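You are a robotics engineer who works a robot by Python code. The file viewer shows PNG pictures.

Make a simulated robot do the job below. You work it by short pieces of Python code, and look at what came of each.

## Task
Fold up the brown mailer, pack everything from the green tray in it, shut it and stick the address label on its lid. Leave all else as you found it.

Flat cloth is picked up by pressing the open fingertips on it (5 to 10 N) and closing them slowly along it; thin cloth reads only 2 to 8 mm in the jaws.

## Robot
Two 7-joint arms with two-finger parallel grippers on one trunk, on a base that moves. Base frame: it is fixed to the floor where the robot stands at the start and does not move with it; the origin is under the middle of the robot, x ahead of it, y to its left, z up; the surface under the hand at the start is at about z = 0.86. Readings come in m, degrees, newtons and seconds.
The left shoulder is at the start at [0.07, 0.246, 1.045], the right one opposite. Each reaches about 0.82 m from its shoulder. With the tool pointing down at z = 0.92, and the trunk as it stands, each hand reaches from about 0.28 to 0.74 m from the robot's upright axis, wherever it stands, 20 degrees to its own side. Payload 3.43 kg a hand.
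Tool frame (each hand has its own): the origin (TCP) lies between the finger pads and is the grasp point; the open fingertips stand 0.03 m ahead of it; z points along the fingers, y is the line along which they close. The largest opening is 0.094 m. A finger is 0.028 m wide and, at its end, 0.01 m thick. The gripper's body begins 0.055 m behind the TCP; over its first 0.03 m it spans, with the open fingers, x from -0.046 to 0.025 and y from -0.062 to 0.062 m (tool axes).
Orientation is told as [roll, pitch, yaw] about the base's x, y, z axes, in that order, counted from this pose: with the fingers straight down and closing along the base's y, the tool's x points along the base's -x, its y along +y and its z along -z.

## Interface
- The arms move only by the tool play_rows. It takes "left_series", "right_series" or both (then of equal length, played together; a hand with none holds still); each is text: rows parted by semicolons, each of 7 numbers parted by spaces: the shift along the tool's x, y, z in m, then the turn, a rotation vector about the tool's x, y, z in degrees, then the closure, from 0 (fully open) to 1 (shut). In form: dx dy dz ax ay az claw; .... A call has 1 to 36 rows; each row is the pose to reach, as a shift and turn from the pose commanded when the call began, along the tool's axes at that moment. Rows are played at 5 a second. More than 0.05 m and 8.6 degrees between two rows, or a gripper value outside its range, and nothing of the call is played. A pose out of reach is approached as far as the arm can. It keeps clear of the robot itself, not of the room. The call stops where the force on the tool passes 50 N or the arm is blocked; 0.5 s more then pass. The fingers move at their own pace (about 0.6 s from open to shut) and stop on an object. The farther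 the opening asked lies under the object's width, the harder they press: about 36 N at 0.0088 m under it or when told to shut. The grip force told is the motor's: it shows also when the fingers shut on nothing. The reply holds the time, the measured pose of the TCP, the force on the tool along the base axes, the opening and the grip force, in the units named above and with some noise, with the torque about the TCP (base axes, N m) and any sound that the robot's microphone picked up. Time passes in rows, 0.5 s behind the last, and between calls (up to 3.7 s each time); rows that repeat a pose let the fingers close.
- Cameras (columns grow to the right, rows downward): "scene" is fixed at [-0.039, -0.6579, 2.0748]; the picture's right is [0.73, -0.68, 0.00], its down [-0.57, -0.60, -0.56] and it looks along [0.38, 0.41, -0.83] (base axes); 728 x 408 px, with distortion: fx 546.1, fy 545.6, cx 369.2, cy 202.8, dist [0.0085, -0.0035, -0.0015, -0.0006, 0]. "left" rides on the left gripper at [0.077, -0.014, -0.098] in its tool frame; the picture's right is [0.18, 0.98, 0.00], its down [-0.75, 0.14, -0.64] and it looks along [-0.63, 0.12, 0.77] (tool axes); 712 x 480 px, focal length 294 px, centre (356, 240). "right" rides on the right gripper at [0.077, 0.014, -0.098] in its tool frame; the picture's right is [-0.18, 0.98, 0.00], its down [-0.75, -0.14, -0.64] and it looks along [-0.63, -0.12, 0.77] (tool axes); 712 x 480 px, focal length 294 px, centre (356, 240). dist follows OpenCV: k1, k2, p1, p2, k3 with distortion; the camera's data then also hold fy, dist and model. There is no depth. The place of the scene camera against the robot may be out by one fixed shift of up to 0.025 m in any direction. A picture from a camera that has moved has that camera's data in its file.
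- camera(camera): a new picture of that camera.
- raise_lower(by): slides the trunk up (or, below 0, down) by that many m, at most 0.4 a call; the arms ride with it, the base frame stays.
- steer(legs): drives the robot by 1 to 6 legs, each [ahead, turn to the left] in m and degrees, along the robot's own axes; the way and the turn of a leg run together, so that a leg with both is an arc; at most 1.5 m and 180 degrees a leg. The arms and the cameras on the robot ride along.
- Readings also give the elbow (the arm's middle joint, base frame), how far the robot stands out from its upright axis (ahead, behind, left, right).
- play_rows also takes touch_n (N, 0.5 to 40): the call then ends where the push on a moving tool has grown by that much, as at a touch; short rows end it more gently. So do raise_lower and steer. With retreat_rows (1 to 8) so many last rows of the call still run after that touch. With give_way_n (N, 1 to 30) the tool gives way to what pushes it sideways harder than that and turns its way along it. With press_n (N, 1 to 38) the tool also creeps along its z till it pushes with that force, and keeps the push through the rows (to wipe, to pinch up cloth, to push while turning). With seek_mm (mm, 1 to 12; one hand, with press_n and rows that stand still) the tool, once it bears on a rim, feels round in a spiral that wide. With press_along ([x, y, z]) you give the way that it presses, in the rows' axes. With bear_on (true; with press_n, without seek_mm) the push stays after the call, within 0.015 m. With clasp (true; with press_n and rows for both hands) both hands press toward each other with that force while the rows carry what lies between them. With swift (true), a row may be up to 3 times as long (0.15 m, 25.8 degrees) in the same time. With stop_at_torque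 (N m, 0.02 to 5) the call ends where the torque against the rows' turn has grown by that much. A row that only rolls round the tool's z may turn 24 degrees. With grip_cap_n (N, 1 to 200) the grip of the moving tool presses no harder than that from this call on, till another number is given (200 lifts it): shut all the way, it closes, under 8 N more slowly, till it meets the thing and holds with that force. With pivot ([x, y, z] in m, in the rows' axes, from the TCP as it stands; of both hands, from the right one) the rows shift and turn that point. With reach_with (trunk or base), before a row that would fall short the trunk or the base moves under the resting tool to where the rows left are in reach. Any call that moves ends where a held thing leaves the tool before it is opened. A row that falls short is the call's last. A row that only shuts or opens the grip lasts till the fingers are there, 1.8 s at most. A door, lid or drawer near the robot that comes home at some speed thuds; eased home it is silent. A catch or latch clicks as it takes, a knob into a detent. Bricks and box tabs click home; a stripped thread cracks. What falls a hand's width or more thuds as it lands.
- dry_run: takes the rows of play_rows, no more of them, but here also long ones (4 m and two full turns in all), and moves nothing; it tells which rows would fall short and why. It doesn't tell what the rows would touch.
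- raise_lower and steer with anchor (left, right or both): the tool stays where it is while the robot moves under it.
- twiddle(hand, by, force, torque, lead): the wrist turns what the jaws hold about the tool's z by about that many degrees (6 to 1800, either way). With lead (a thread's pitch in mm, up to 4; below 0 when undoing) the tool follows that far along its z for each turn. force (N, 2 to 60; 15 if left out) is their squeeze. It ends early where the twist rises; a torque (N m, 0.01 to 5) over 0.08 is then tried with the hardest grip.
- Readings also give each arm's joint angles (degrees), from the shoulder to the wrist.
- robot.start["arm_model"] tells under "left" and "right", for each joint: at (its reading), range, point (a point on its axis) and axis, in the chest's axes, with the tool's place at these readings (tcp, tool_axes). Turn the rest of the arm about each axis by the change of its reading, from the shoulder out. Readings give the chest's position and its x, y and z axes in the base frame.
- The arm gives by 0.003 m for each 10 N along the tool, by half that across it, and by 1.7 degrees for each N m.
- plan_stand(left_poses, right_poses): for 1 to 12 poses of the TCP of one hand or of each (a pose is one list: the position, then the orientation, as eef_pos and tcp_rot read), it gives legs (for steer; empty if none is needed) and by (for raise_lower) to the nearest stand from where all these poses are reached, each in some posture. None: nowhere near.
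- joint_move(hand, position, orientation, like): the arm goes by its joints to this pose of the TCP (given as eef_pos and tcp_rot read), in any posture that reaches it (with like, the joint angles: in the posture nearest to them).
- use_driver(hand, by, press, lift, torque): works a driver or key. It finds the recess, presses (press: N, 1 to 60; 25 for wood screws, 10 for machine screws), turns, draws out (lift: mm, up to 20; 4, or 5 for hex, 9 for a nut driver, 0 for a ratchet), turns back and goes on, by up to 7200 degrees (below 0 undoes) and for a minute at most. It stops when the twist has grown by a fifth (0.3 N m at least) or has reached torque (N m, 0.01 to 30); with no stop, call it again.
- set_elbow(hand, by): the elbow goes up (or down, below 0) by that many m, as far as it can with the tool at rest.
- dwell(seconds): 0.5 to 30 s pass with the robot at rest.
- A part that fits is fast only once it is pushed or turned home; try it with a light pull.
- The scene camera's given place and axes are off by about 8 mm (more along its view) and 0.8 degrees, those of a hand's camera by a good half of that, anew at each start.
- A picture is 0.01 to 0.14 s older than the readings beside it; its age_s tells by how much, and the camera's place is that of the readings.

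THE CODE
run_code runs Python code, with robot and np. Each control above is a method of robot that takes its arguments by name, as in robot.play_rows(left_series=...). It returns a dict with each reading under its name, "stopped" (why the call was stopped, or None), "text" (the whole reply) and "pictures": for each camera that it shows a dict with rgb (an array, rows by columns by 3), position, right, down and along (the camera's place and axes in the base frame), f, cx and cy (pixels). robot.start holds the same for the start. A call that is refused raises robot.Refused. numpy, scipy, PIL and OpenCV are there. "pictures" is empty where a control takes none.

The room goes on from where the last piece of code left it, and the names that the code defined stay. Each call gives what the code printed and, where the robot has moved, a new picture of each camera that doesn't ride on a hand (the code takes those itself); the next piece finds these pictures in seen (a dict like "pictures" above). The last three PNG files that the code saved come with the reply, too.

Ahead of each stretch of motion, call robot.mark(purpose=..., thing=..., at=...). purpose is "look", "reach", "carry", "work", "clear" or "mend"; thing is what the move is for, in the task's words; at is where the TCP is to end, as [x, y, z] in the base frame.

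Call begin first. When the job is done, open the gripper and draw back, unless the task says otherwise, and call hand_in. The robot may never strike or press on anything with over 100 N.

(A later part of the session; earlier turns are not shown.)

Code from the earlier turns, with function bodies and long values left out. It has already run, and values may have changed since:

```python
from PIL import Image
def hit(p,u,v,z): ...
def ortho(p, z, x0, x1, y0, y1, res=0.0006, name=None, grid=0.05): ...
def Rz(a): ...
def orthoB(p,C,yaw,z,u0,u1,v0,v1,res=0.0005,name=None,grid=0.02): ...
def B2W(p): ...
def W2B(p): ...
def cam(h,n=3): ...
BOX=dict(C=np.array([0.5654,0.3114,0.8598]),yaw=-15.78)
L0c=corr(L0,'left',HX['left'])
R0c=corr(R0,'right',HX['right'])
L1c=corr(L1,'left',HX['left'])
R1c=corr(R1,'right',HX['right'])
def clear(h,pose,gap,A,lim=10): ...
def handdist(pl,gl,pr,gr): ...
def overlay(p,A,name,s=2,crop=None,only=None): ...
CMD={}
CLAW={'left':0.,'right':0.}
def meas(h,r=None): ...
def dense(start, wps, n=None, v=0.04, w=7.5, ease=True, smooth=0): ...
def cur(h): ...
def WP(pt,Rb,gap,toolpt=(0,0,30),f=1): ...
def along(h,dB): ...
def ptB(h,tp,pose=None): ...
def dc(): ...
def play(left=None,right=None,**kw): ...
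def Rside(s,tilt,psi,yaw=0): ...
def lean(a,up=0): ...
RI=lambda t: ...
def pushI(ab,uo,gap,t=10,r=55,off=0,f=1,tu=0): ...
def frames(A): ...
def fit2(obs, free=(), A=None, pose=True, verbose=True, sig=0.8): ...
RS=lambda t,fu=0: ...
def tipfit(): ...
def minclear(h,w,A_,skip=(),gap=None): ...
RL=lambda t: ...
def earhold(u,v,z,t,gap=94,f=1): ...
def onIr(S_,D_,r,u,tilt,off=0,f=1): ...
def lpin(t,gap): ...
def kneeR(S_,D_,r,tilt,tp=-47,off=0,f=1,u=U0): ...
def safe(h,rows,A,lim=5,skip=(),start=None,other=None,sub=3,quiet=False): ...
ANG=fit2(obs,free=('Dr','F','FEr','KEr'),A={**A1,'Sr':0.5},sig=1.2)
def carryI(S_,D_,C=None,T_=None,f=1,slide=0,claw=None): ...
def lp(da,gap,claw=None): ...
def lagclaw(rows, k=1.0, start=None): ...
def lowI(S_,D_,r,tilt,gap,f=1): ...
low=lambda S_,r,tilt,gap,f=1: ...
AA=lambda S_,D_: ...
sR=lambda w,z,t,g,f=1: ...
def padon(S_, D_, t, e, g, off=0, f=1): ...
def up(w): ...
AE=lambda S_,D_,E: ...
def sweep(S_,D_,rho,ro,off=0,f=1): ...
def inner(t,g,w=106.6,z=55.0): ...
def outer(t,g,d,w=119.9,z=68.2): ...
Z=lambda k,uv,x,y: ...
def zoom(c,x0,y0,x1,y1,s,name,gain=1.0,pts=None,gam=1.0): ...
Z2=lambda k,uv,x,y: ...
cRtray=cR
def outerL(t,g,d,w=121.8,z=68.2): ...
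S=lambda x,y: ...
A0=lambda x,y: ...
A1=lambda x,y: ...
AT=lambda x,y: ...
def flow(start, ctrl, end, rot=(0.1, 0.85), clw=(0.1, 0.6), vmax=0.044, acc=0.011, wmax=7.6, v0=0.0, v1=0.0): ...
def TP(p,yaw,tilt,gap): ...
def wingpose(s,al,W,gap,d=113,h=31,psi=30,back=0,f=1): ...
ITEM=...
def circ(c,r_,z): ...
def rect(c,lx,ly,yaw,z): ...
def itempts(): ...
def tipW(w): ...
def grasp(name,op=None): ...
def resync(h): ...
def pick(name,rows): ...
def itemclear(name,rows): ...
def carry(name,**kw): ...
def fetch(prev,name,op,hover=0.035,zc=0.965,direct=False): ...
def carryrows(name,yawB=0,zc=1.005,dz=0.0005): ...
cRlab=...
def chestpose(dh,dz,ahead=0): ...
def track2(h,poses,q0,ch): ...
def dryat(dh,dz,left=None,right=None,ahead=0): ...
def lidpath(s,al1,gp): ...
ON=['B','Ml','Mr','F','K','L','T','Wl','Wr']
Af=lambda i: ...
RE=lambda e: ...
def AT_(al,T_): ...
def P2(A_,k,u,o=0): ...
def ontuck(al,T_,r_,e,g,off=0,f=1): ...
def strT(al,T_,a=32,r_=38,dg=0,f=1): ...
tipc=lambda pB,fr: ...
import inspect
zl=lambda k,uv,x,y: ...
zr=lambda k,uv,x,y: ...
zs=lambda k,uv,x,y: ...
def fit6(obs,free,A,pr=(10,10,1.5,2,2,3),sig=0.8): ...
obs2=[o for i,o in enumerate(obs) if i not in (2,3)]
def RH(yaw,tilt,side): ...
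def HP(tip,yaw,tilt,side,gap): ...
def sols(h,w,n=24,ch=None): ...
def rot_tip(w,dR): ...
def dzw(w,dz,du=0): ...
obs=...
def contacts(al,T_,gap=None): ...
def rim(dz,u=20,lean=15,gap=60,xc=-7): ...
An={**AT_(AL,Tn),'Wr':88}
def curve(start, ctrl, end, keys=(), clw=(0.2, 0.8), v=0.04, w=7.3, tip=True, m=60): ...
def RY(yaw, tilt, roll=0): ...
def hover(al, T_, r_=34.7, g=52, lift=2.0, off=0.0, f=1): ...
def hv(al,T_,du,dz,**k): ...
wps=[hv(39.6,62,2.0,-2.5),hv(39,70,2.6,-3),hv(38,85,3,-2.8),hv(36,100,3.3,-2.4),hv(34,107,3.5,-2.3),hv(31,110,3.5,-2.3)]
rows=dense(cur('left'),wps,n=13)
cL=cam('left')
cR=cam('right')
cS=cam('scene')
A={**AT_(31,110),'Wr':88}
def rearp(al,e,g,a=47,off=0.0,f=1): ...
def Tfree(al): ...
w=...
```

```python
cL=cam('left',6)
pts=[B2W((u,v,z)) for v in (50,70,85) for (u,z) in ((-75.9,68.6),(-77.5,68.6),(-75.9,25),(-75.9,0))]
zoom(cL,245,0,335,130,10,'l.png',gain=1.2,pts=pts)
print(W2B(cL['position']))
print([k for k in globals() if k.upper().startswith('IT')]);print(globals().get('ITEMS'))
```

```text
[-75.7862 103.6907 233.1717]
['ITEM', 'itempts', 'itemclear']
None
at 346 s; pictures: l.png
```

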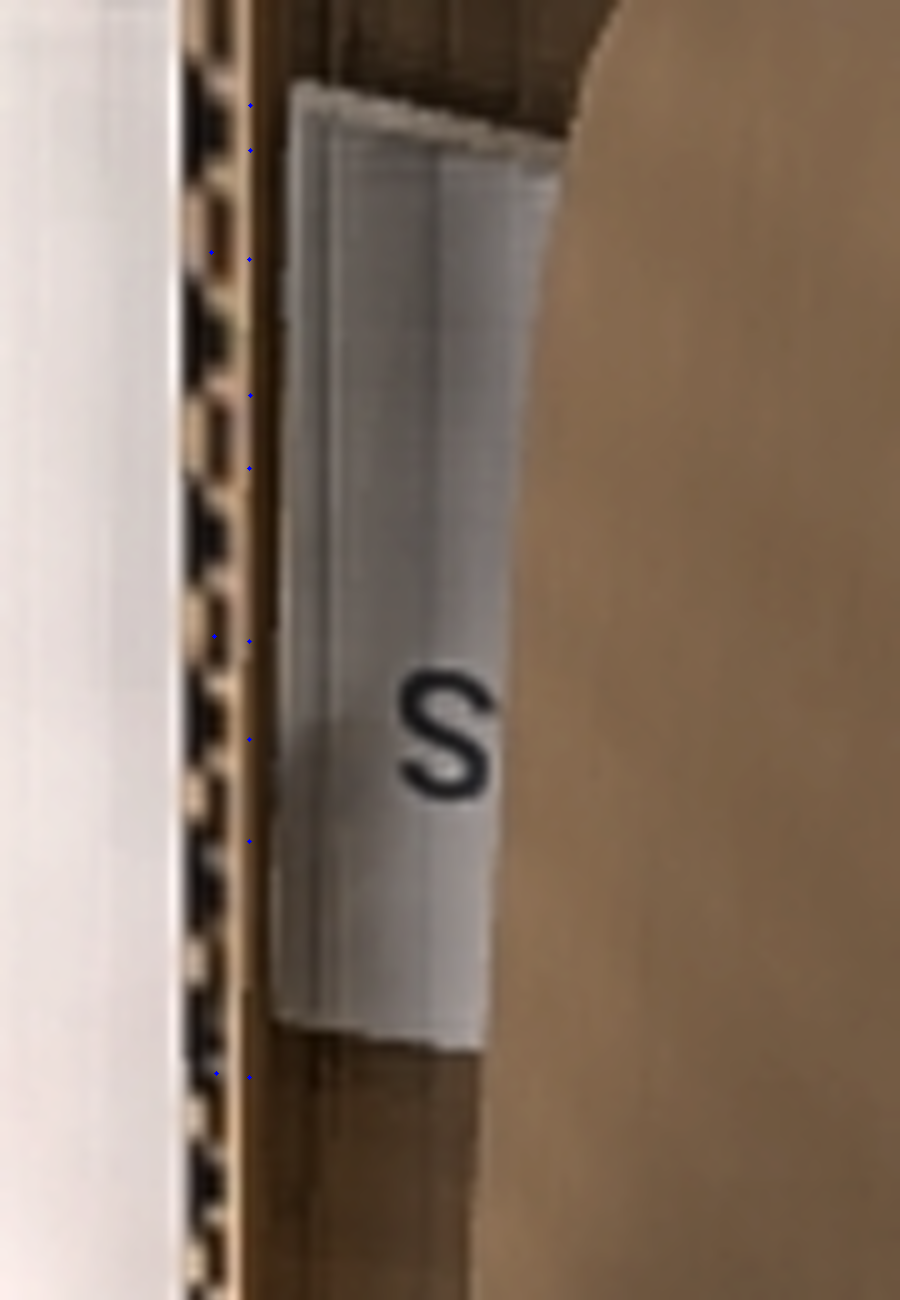

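```python
print({k:{a:(np.round(b,3).tolist() if not isinstance(b,(str,list)) and np.size(b)<8 else '..') for a,b in v.items()} if isinstance(v,dict) else v for k,v in ITEM.items()})
pics={k:v for k,v in globals().items() if isinstance(v,dict) and 'rgb' in v and 'position' in v}
for k,v in list(pics.items())[-24:]: print(k,v['rgb'].shape[:2],np.round(v['position'],3))
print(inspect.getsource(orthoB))
```

```text
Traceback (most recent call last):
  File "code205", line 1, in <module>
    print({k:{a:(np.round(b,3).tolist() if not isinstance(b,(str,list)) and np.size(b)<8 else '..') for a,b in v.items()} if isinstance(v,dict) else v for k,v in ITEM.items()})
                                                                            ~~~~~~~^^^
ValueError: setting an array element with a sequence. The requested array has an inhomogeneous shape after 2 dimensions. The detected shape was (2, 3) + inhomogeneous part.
at 346 s; pictures: none, as the robot has not moved
```

```python
for k,v in ITEM.items(): print(k,str(v)[:260].replace('\n',' '))
pics={k:v for k,v in globals().items() if isinstance(v,dict) and 'rgb' in v and 'position' in v}
print([(k,np.round(v['position'],2).tolist()) for k,v in list(pics.items())[-22:]])
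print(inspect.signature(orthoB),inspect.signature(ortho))
```

```text
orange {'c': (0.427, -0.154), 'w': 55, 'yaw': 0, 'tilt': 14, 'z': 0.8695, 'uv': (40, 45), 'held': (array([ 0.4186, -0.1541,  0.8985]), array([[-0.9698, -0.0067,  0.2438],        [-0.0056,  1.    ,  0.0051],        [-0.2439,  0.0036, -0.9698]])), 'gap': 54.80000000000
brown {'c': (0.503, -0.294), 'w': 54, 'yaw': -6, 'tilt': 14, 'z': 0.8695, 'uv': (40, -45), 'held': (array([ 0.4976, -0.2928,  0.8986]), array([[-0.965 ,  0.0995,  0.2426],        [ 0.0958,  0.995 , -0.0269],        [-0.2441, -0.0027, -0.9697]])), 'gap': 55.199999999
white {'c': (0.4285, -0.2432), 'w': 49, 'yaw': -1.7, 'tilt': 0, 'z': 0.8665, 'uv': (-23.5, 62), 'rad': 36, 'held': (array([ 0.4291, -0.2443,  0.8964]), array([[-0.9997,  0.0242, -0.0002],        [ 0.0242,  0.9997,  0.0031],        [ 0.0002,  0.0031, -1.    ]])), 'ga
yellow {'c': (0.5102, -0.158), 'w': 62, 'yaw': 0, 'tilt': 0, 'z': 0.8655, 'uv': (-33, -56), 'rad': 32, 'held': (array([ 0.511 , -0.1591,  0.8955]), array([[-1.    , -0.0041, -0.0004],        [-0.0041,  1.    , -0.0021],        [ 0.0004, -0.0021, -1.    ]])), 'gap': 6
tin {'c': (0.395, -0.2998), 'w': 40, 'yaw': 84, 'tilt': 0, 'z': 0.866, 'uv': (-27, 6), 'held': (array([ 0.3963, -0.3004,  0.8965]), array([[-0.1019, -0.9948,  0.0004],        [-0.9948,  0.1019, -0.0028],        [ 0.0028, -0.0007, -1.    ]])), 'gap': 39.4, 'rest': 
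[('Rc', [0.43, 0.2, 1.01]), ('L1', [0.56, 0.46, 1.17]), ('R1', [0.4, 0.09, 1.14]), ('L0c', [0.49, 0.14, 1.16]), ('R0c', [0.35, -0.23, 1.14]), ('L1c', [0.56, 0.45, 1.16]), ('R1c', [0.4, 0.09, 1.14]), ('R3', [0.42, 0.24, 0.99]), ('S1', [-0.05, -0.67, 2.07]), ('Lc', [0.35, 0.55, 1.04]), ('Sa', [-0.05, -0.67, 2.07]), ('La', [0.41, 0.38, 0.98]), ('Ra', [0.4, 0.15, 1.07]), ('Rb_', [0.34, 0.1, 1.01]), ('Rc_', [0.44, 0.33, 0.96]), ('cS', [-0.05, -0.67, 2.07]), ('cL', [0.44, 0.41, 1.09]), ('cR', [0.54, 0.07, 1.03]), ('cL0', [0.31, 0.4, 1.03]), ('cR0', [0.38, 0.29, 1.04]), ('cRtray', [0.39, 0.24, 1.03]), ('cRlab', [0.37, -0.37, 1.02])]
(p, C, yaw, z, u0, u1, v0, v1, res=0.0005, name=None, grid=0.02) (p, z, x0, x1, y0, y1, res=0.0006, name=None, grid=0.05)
at 346 s; pictures: none, as the robot has not moved
```

```python
for k,v in ITEM.items(): print(k,{a:b for a,b in v.items() if a not in('held','c','rest')},str(v.get('rest'))[:150].replace('\n',' '))
im=np.vstack([np.hstack([L0c['rgb'],R0c['rgb']]),np.hstack([L1c['rgb'],R1c['rgb']]),np.hstack([cRlab['rgb'],cRtray['rgb']])]);Image.fromarray(im).save('a.png')
orthoB(cS,BOX['C'],BOX['yaw'],BOX['C'][2]+0.022,-0.1,0.06,-0.13,0.13,0.00025,'b.png')
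```

```text
orange {'w': 55, 'yaw': 0, 'tilt': 14, 'z': 0.8695, 'uv': (40, 45), 'gap': 54.800000000000004} -1.4531123803586121
brown {'w': 54, 'yaw': -6, 'tilt': 14, 'z': 0.8695, 'uv': (40, -45), 'gap': 55.199999999999996} 0.503405701546833
white {'w': 49, 'yaw': -1.7, 'tilt': 0, 'z': 0.8665, 'uv': (-23.5, 62), 'rad': 36, 'gap': 48.5} 0
yellow {'w': 62, 'yaw': 0, 'tilt': 0, 'z': 0.8655, 'uv': (-33, -56), 'rad': 32, 'gap': 60.400000000000006} -0.041103760891281205
tin {'w': 40, 'yaw': 84, 'tilt': 0, 'z': 0.866, 'uv': (-27, 6), 'gap': 39.4} -0.23317449836879334
at 346 s; pictures: a.png, b.png
```

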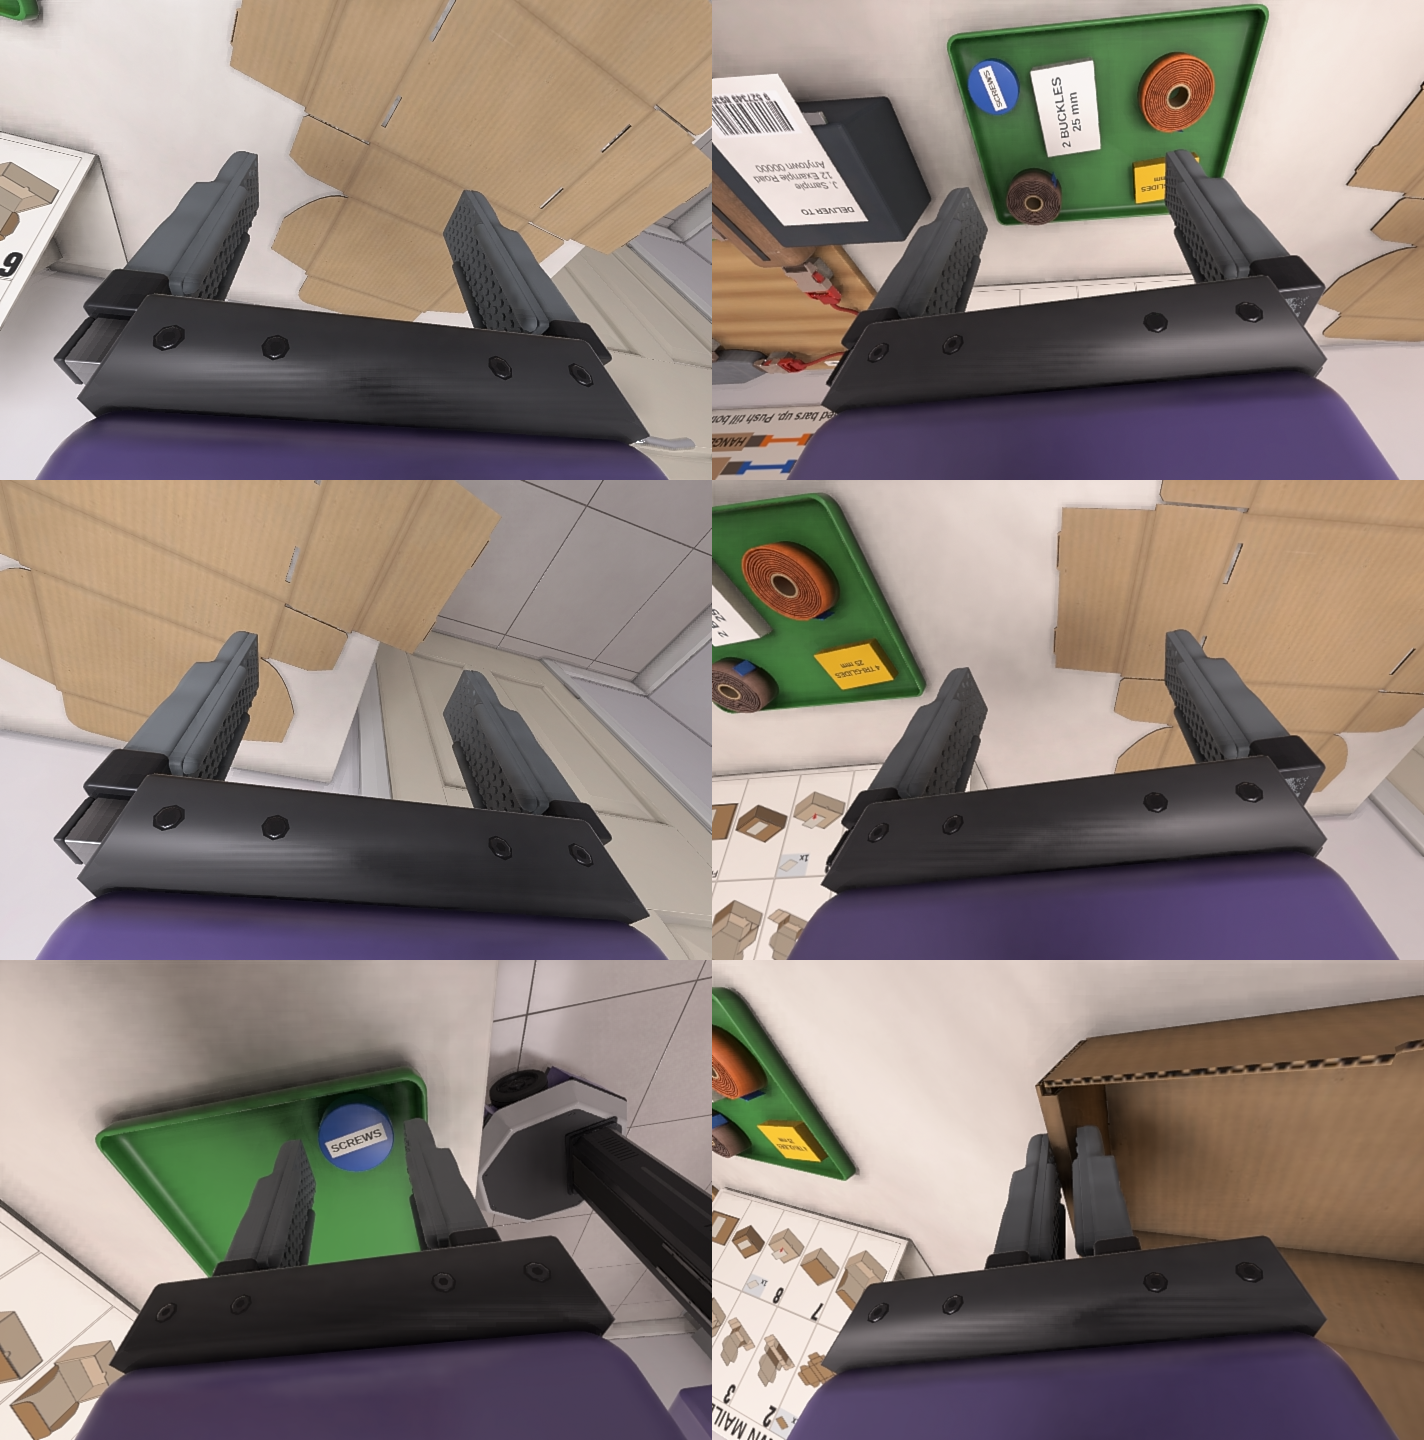

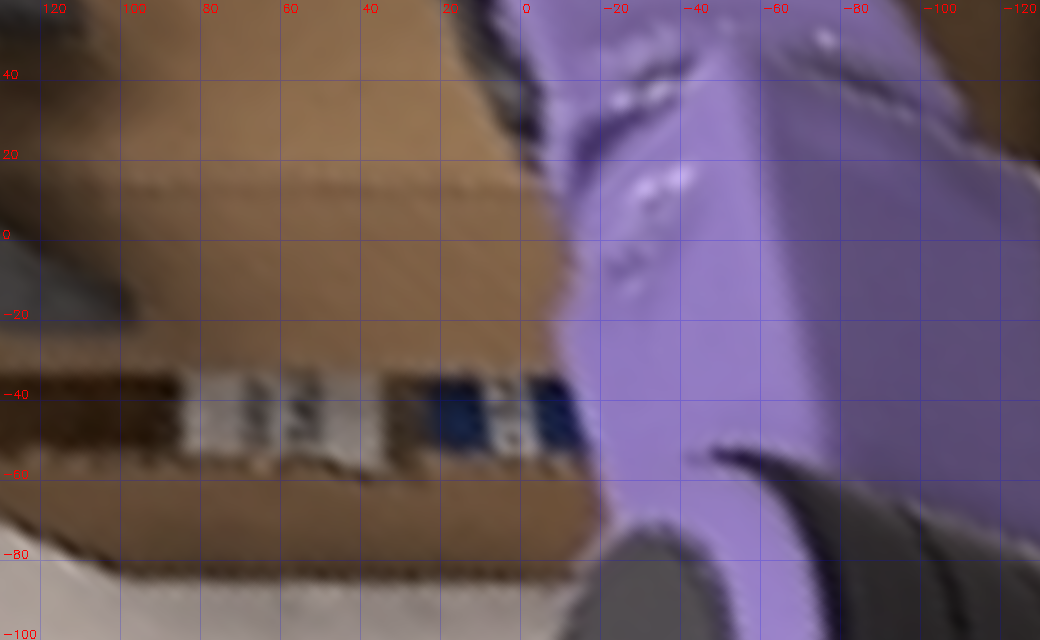

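```python
Sbef=obs2[-1][0];Saft=obs[-1][0];ims=[]
for c in (Sbef,Saft,cS):
    orthoB(c,BOX['C'],BOX['yaw'],BOX['C'][2]+0.018,-0.09,0.0,-0.10,0.11,0.0002,'t.png');ims.append(np.array(Image.open('t.png').convert('RGB')))
Image.fromarray(np.clip(np.vstack(ims)*1.4,0,255).astype(np.uint8)).save('b.png')
import os;os.remove('t.png')
orthoB(R0c,np.array([0.4285,-0.2432,0]),-1.7,0.8615+0.018,-0.06,0.06,-0.1,0.05,0.0002,'a.png')
```

```text
at 346 s; pictures: b.png, a.png
```

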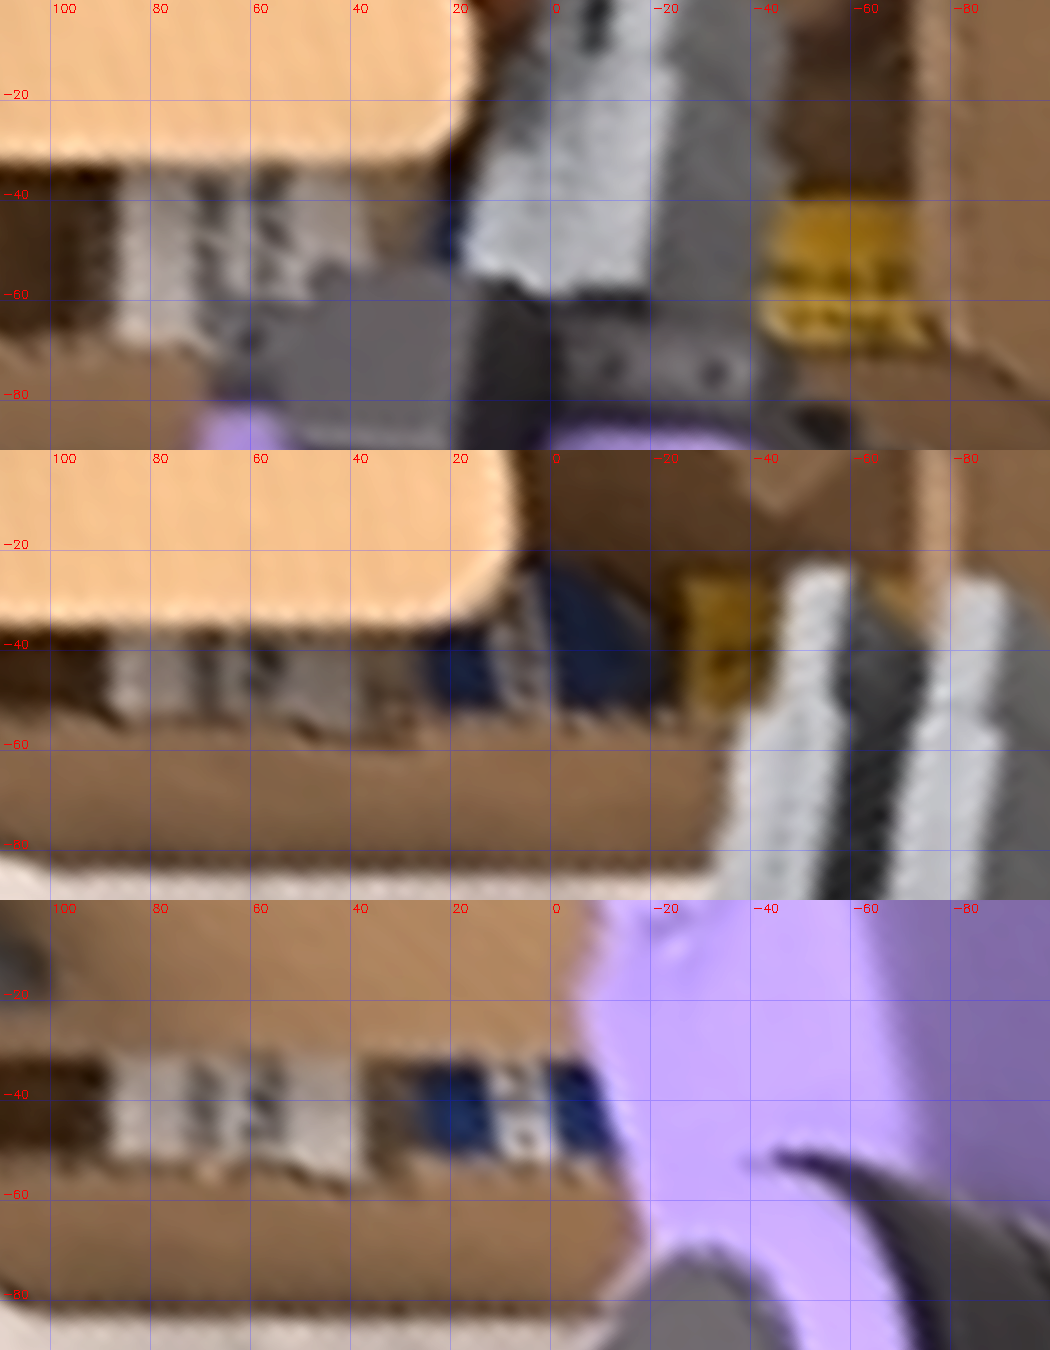

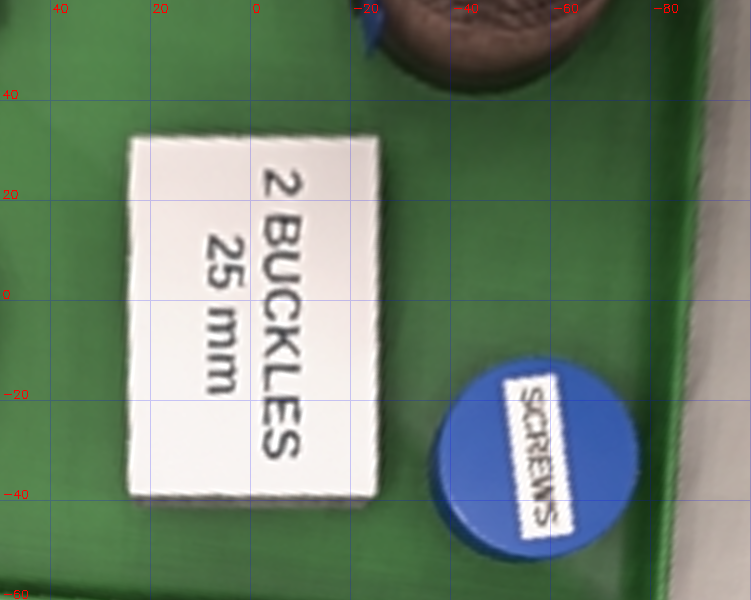

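```python
def rp(al,e,g,du=1.2,dz=-2.5,a=45,off=0):
    w=dzw(rearp(al,e,g,a,off),dz,du);return (w[0]+Rz(BOX['yaw'])@np.array([0,-0.0008,0]),w[1],w[2])
g0=94*(1-CLAW['left'])
A1_=[hv(27,110,3.5,-2.8),hv(24,109,3.5,-3),hv(21,107,3.4,-3.2),hv(18.3,104.5,3.2,-3.2)]
print(hover(18.3,104.5)[1:],ptB('left',(0,26,30),A1_[-1]),ptB('left',(0,28,30),rp(17.3,66.5,56,2.2)))
A2_=[rp(17.3,66.5,56,2.2),rp(16,70,60,1.5),rp(15,73,62),rp(14,74,62)]
rows=lagclaw(dense(cur('left'),A1_+[w+(0.8,) for w in A2_],n=14),1.3,CLAW['left'])
up=[rp(14,74,62,1.0,0,off=o) for o in (1.5,5,8)]
rows=rows[:-1]+up
for i,w in enumerate(rows): print(i,ptB('left',(0,0,30),w).round(1),round(94*(1-w[2]),1),[x for x in clear('left',w[:2],94*(1-rows[min(i+1,len(rows)-1)][2]),AT_(20,100),12) if x[2]=='F'][:1])
play(left=rows,dry=True)
```

```text
(np.float64(63.6), 44.9) [-19.5211  29.2    101.6295] [-21.5894  29.2     98.6369]
0 [-31.3  29.2 114.7] 51.9 []
1 [-32.6  29.2 111.1] 51.9 []
2 [-34.4  29.2 106.5] 51.9 []
3 [-36.2  29.2 102.4] 51.9 []
4 [-38.2  29.2  98.4] 51.9 []
5 [-40.2  29.2  94.6] 51.9 []
6 [-42.3  29.2  90.9] 51.9 [(7.7, 'f-', 'F')]
7 [-44.9  29.2  88.8] 51.9 [(5.7, 'f-', 'F')]
8 [-47.6  29.2  87.4] 53.2 [(6.5, 'f-', 'F')]
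9 [-49.6  29.2  86.6] 55.6 [(7.6, 'f-', 'F')]
10 [-51.5  29.2  86. ] 57.7 [(8.7, 'f-', 'F')]
11 [-52.8  29.2  85.7] 59.7 [(10.0, 'f-', 'F')]
12 [-53.8  29.2  84.8] 61.1 [(10.7, 'f-', 'F')]
13 [-54.1  29.2  84.3] 61.8 [(10.7, 'f-', 'F')]
14 [-54.1  29.2  84.3] 62.0 [(10.7, 'f-', 'F')]
15 [-53.9  29.2  88.2] 62.0 []
16 [-53.1  29.2  91.6] 62.0 []
17 [-52.3  29.2  94.5] 62.0 []
dry 18 rows: every row is in reach
at 346 s; pictures: scene
```

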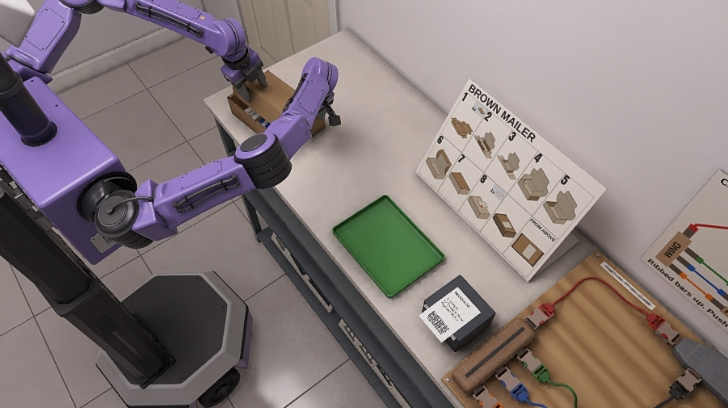

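```python
robot.mark(purpose='work',thing='lid of the brown mailer, tuck it in',at=rows[14][0].round(4).tolist())
r=play(left=rows)
cL=cam('left');cR=cam('right');cS=cam('scene');A={**AT_(14,98),'Wr':88}
overlay(cL,A,'l.png',2,only=ON);overlay(cR,A,'r.png',2,only=ON+['Sr']);overlay(cS,A,'s.png',5,(130,0,370,180),only=ON)
```

```text
t 350.6 stopped: None
  >> right_still pressing with: 16
  >> stops so far: 1, the hardest at 82 N
  left tipB [-52.7  30.   94.8] [ 16.1   0.1 -87. ] F_B [-0.3 -1.   0.2] T [-0.01, -0.03, 0.0] gap 0.0621 0.0 q [124, 9, 55, 92, -52, -69, 2]
  right tipB [  20.  -127.7   67.7] [ -0.1 -15.6  92.9] F_B [-0.8 -0.9 15.5] T [0.21, 0.11, -0.02] gap 0.0599 0.2 q [108, 30, 59, 71, -31, -80, -39]
  err left [-0.7  1.4  0.2] [ 0.1  -0.08 -0.15]
at 351 s; pictures: scene, l.png, r.png, s.png
```

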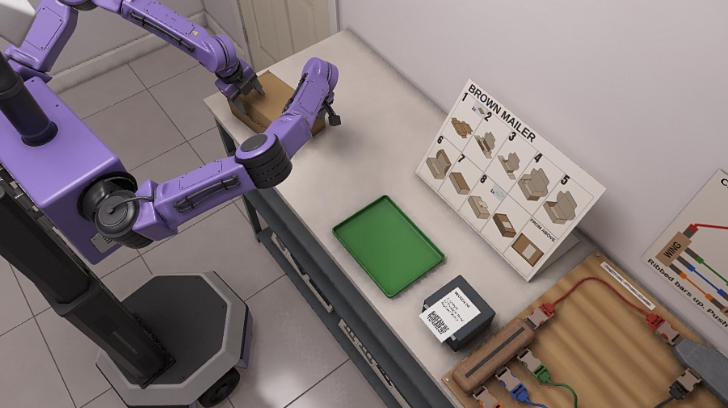

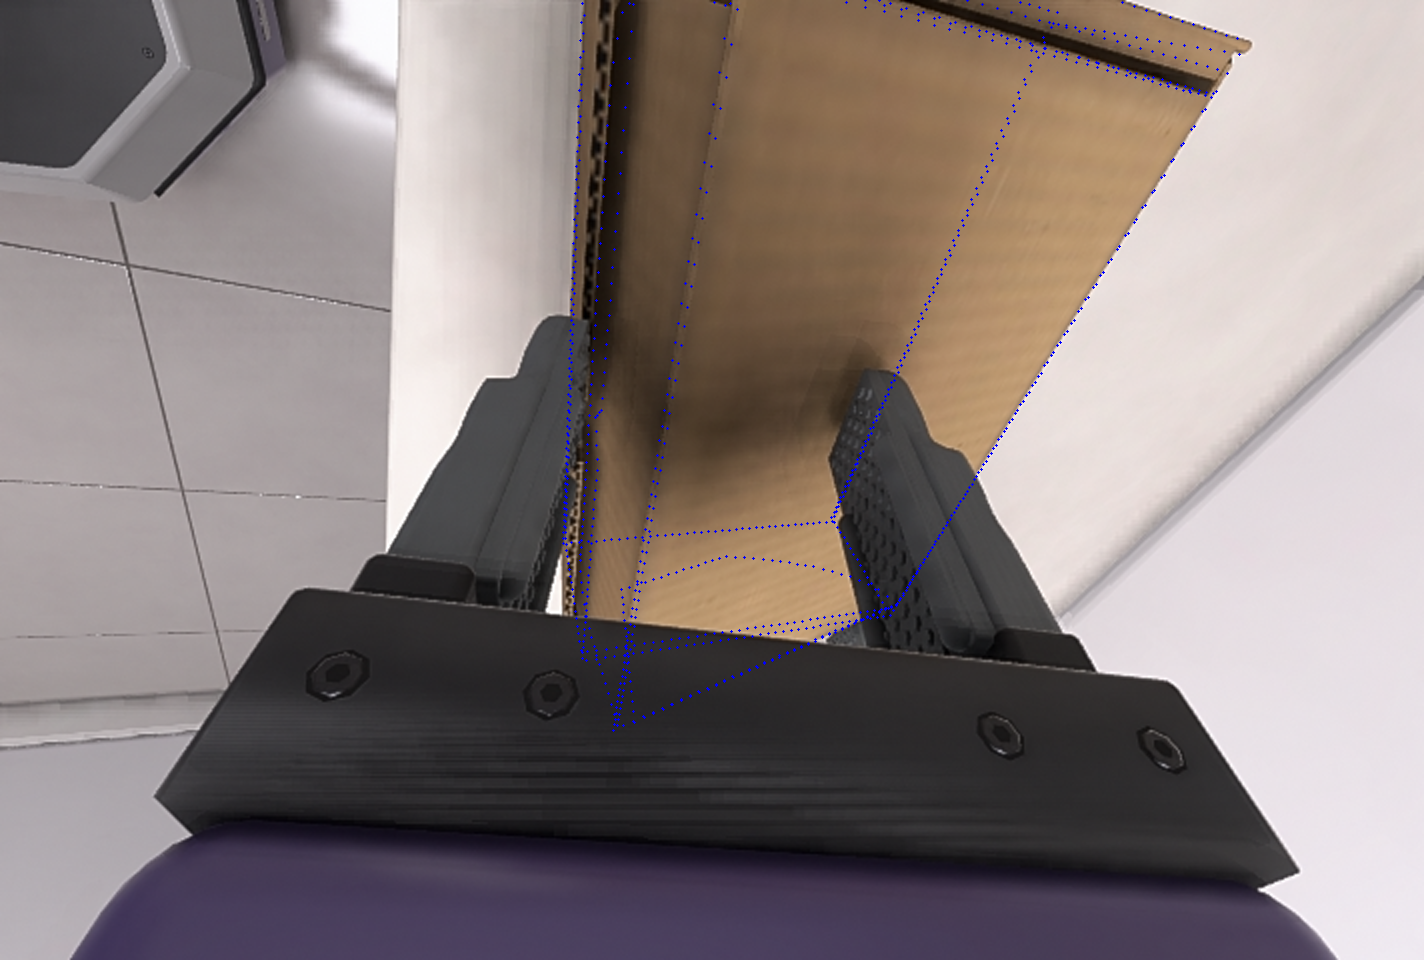

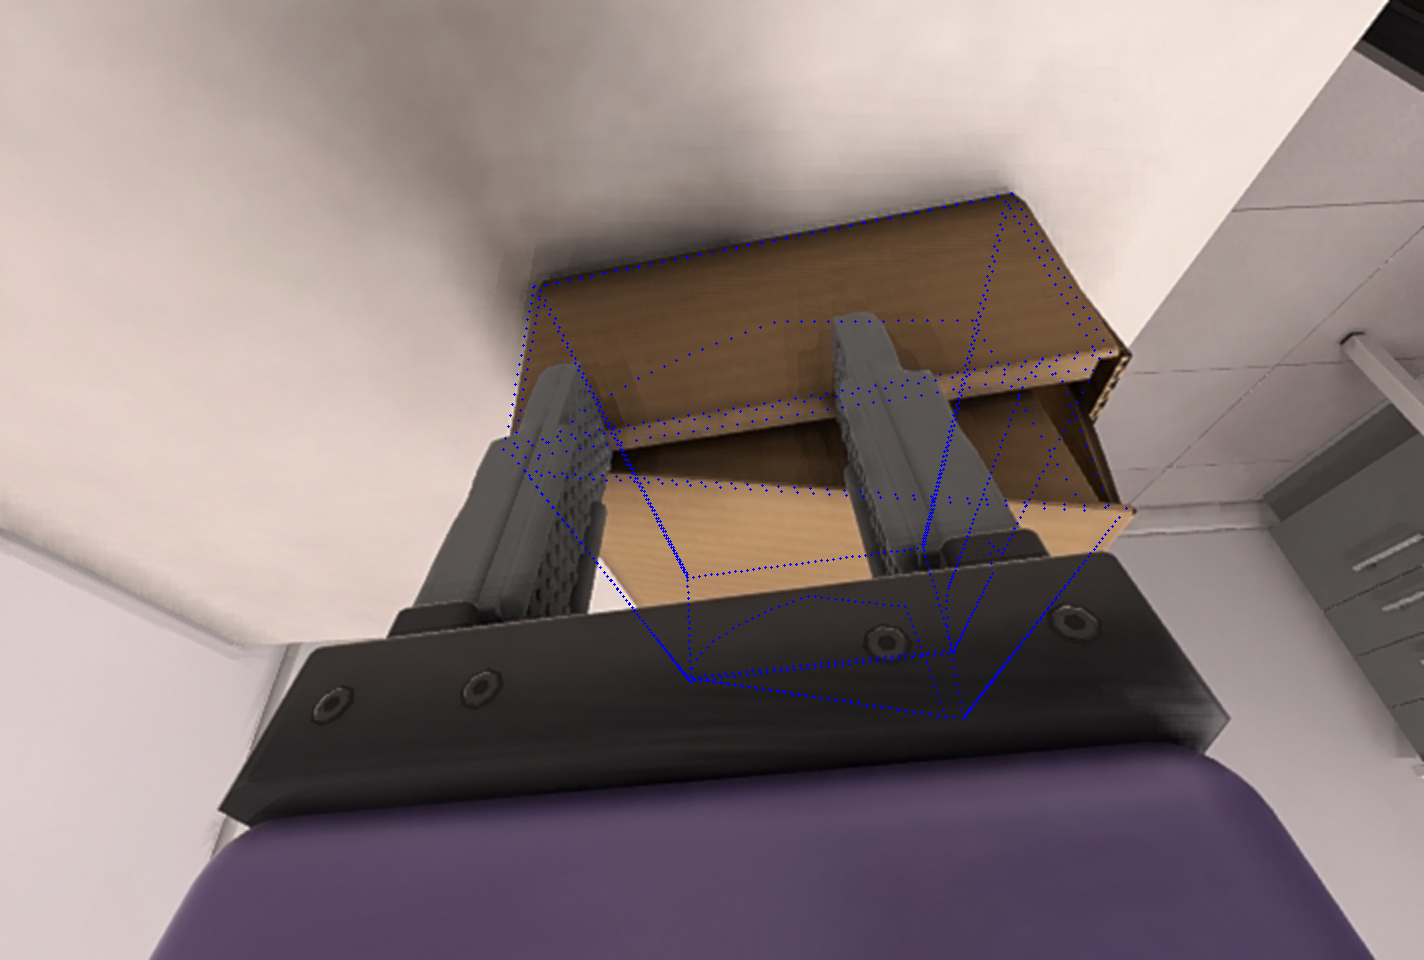

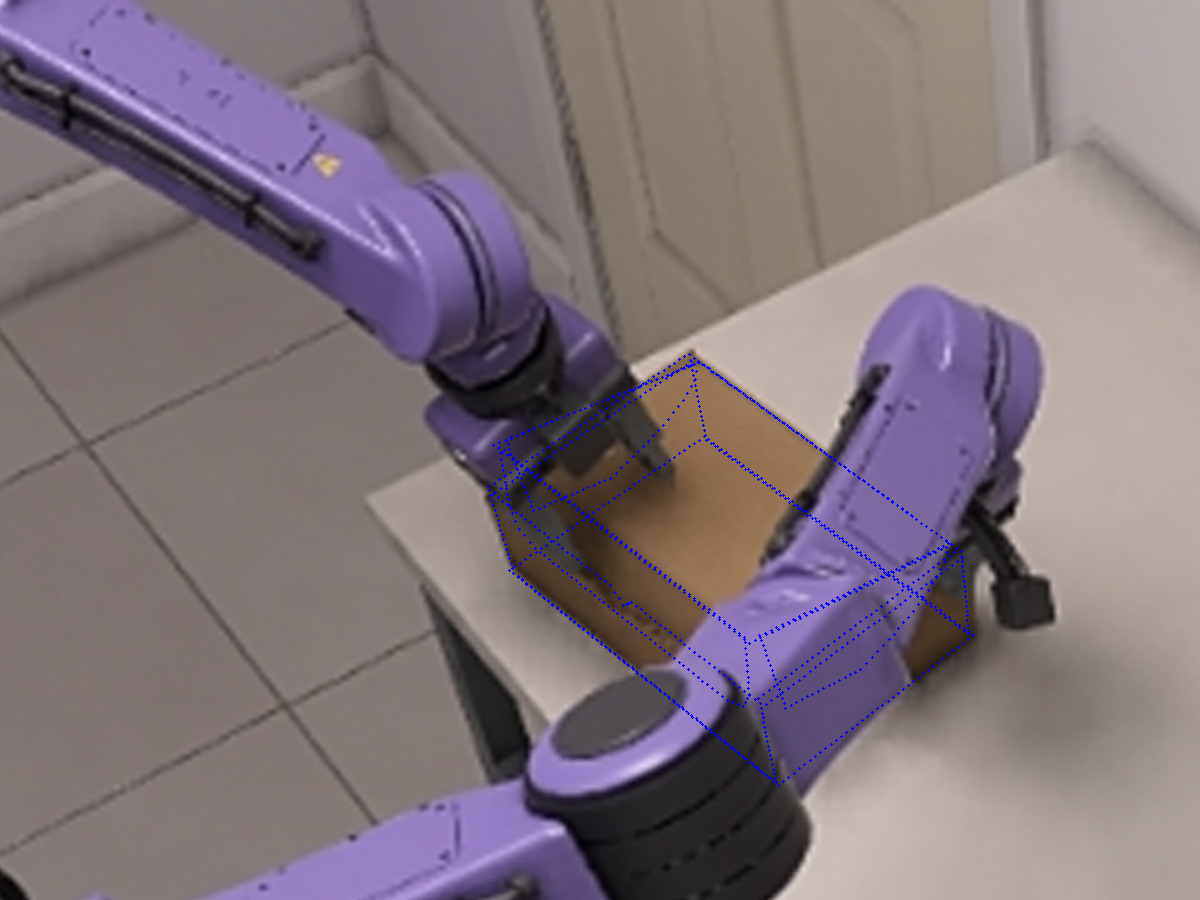

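```python
cL=cam('left',6);cR=cam('right',6)
def Fpts(F,vs,face=0): 
    T=frames({**ANG,'F':F})['F'];return [B2W((T@np.array([-145.3,v,face,1]))[:3]) for v in vs]
zoom(cL,270,0,345,110,11,'l.png',gain=1.3,pts=Fpts(90,(60,80))+Fpts(86,(50,70,85)))
zoom(cR,490,130,590,270,9,'r.png',gain=1.3,pts=Fpts(90,(-116,-100,-80))+Fpts(86,(-116,-100,-80)))
print(W2B(cL['position']),W2B(cR['position']))
```

```text
[-102.2435  105.      205.2229] [   3.7695 -233.6693  168.0547]
at 351 s; pictures: l.png, r.png
```

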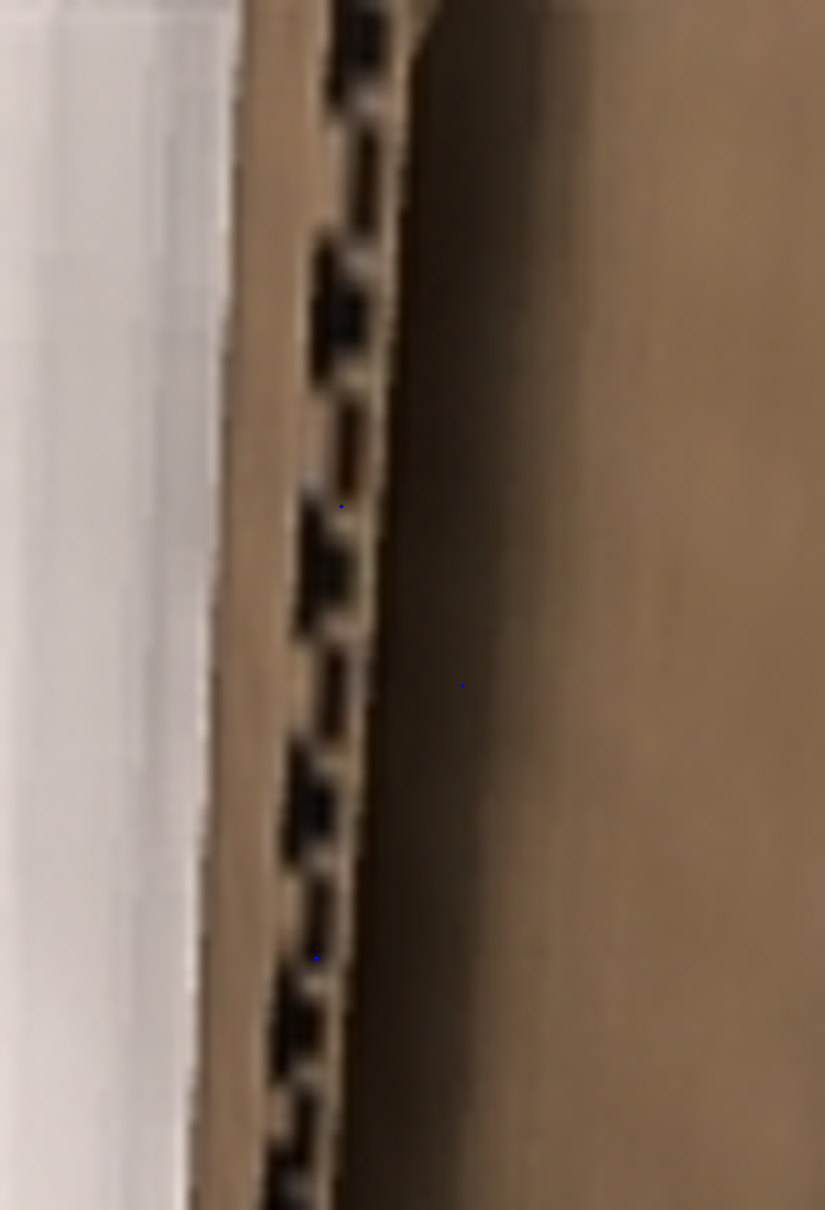

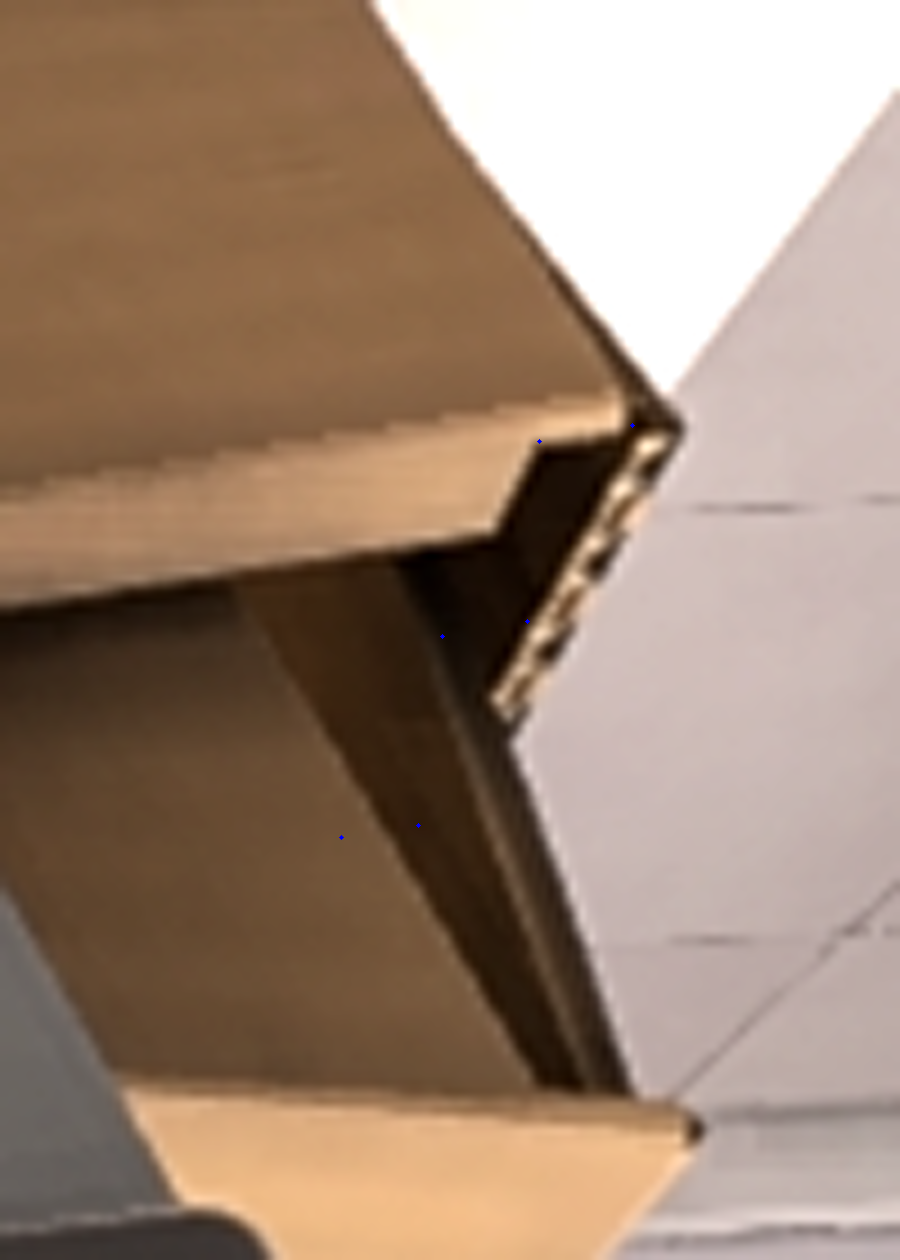

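```python
wps=[rp(al,e,62,1.0,-3.0) for al,e in ((14,74),(9,75),(4,76),(0.5,76))]
rows=dense(cur('left'),wps,n=8)+[wps[-1]]
Af_=lambda al:{**AT_(al,Tfree(al)),'F':86.5}
print([[x for x in clear('left',w[:2],62,Af_(3),14) if x[2]=='F'][:1] for w in rows])
robot.mark(purpose='work',thing='lid of the brown mailer, press it shut',at=rows[-1][0].round(4).tolist())
r=play(left=rows)
print(ptB('left',(0,31,30),meas('left')),P2(AT_(0.5,90),'L',252),P2(AT_(5.3,90),'L',252))
cL=cam('left');cR=cam('right');cS=cam('scene');A={**AT_(0.5,89),'Wr':88}
overlay(cL,A,'l.png',2,only=ON);overlay(cR,A,'r.png',2,only=ON+['Sr'])
```

```text
[[], [(12.8, 'f-', 'F')], [(7.8, 'f-', 'F')], [(5.1, 'f-', 'F')], [(6.2, 'f-', 'F')], [(7.4, 'f-', 'F')], [(7.9, 'f-', 'F')], [(8.1, 'f-', 'F')], [(8.1, 'f-', 'F')]]
t 352.7 stopped: None
  >> right_still pressing with: 16
  >> stops so far: 1, the hardest at 82 N
  left tipB [-56.4  28.6  71.3] [ 15.7   0.  -86.8] F_B [-2.8  6.  19.3] T [0.15, -0.72, 0.04] gap 0.0626 1.4 q [122, 8, 54, 92, -54, -67, 3]
  right tipB [  19.4 -127.2   67. ] [ -0.2 -15.5  92.9] F_B [ 6.3 -3.7 15.3] T [0.16, 0.13, 0.0] gap 0.0599 0.1 q [108, 30, 59, 70, -31, -80, -40]
  err left [ 0.7  0.1 10.7] [ 0.07 -1.65  0.04]
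[-26.4506  29.318   79.4855] [-28.789   30.      70.7206] [-28.2751  30.      79.5417]
at 353 s; pictures: scene, l.png, r.png
```

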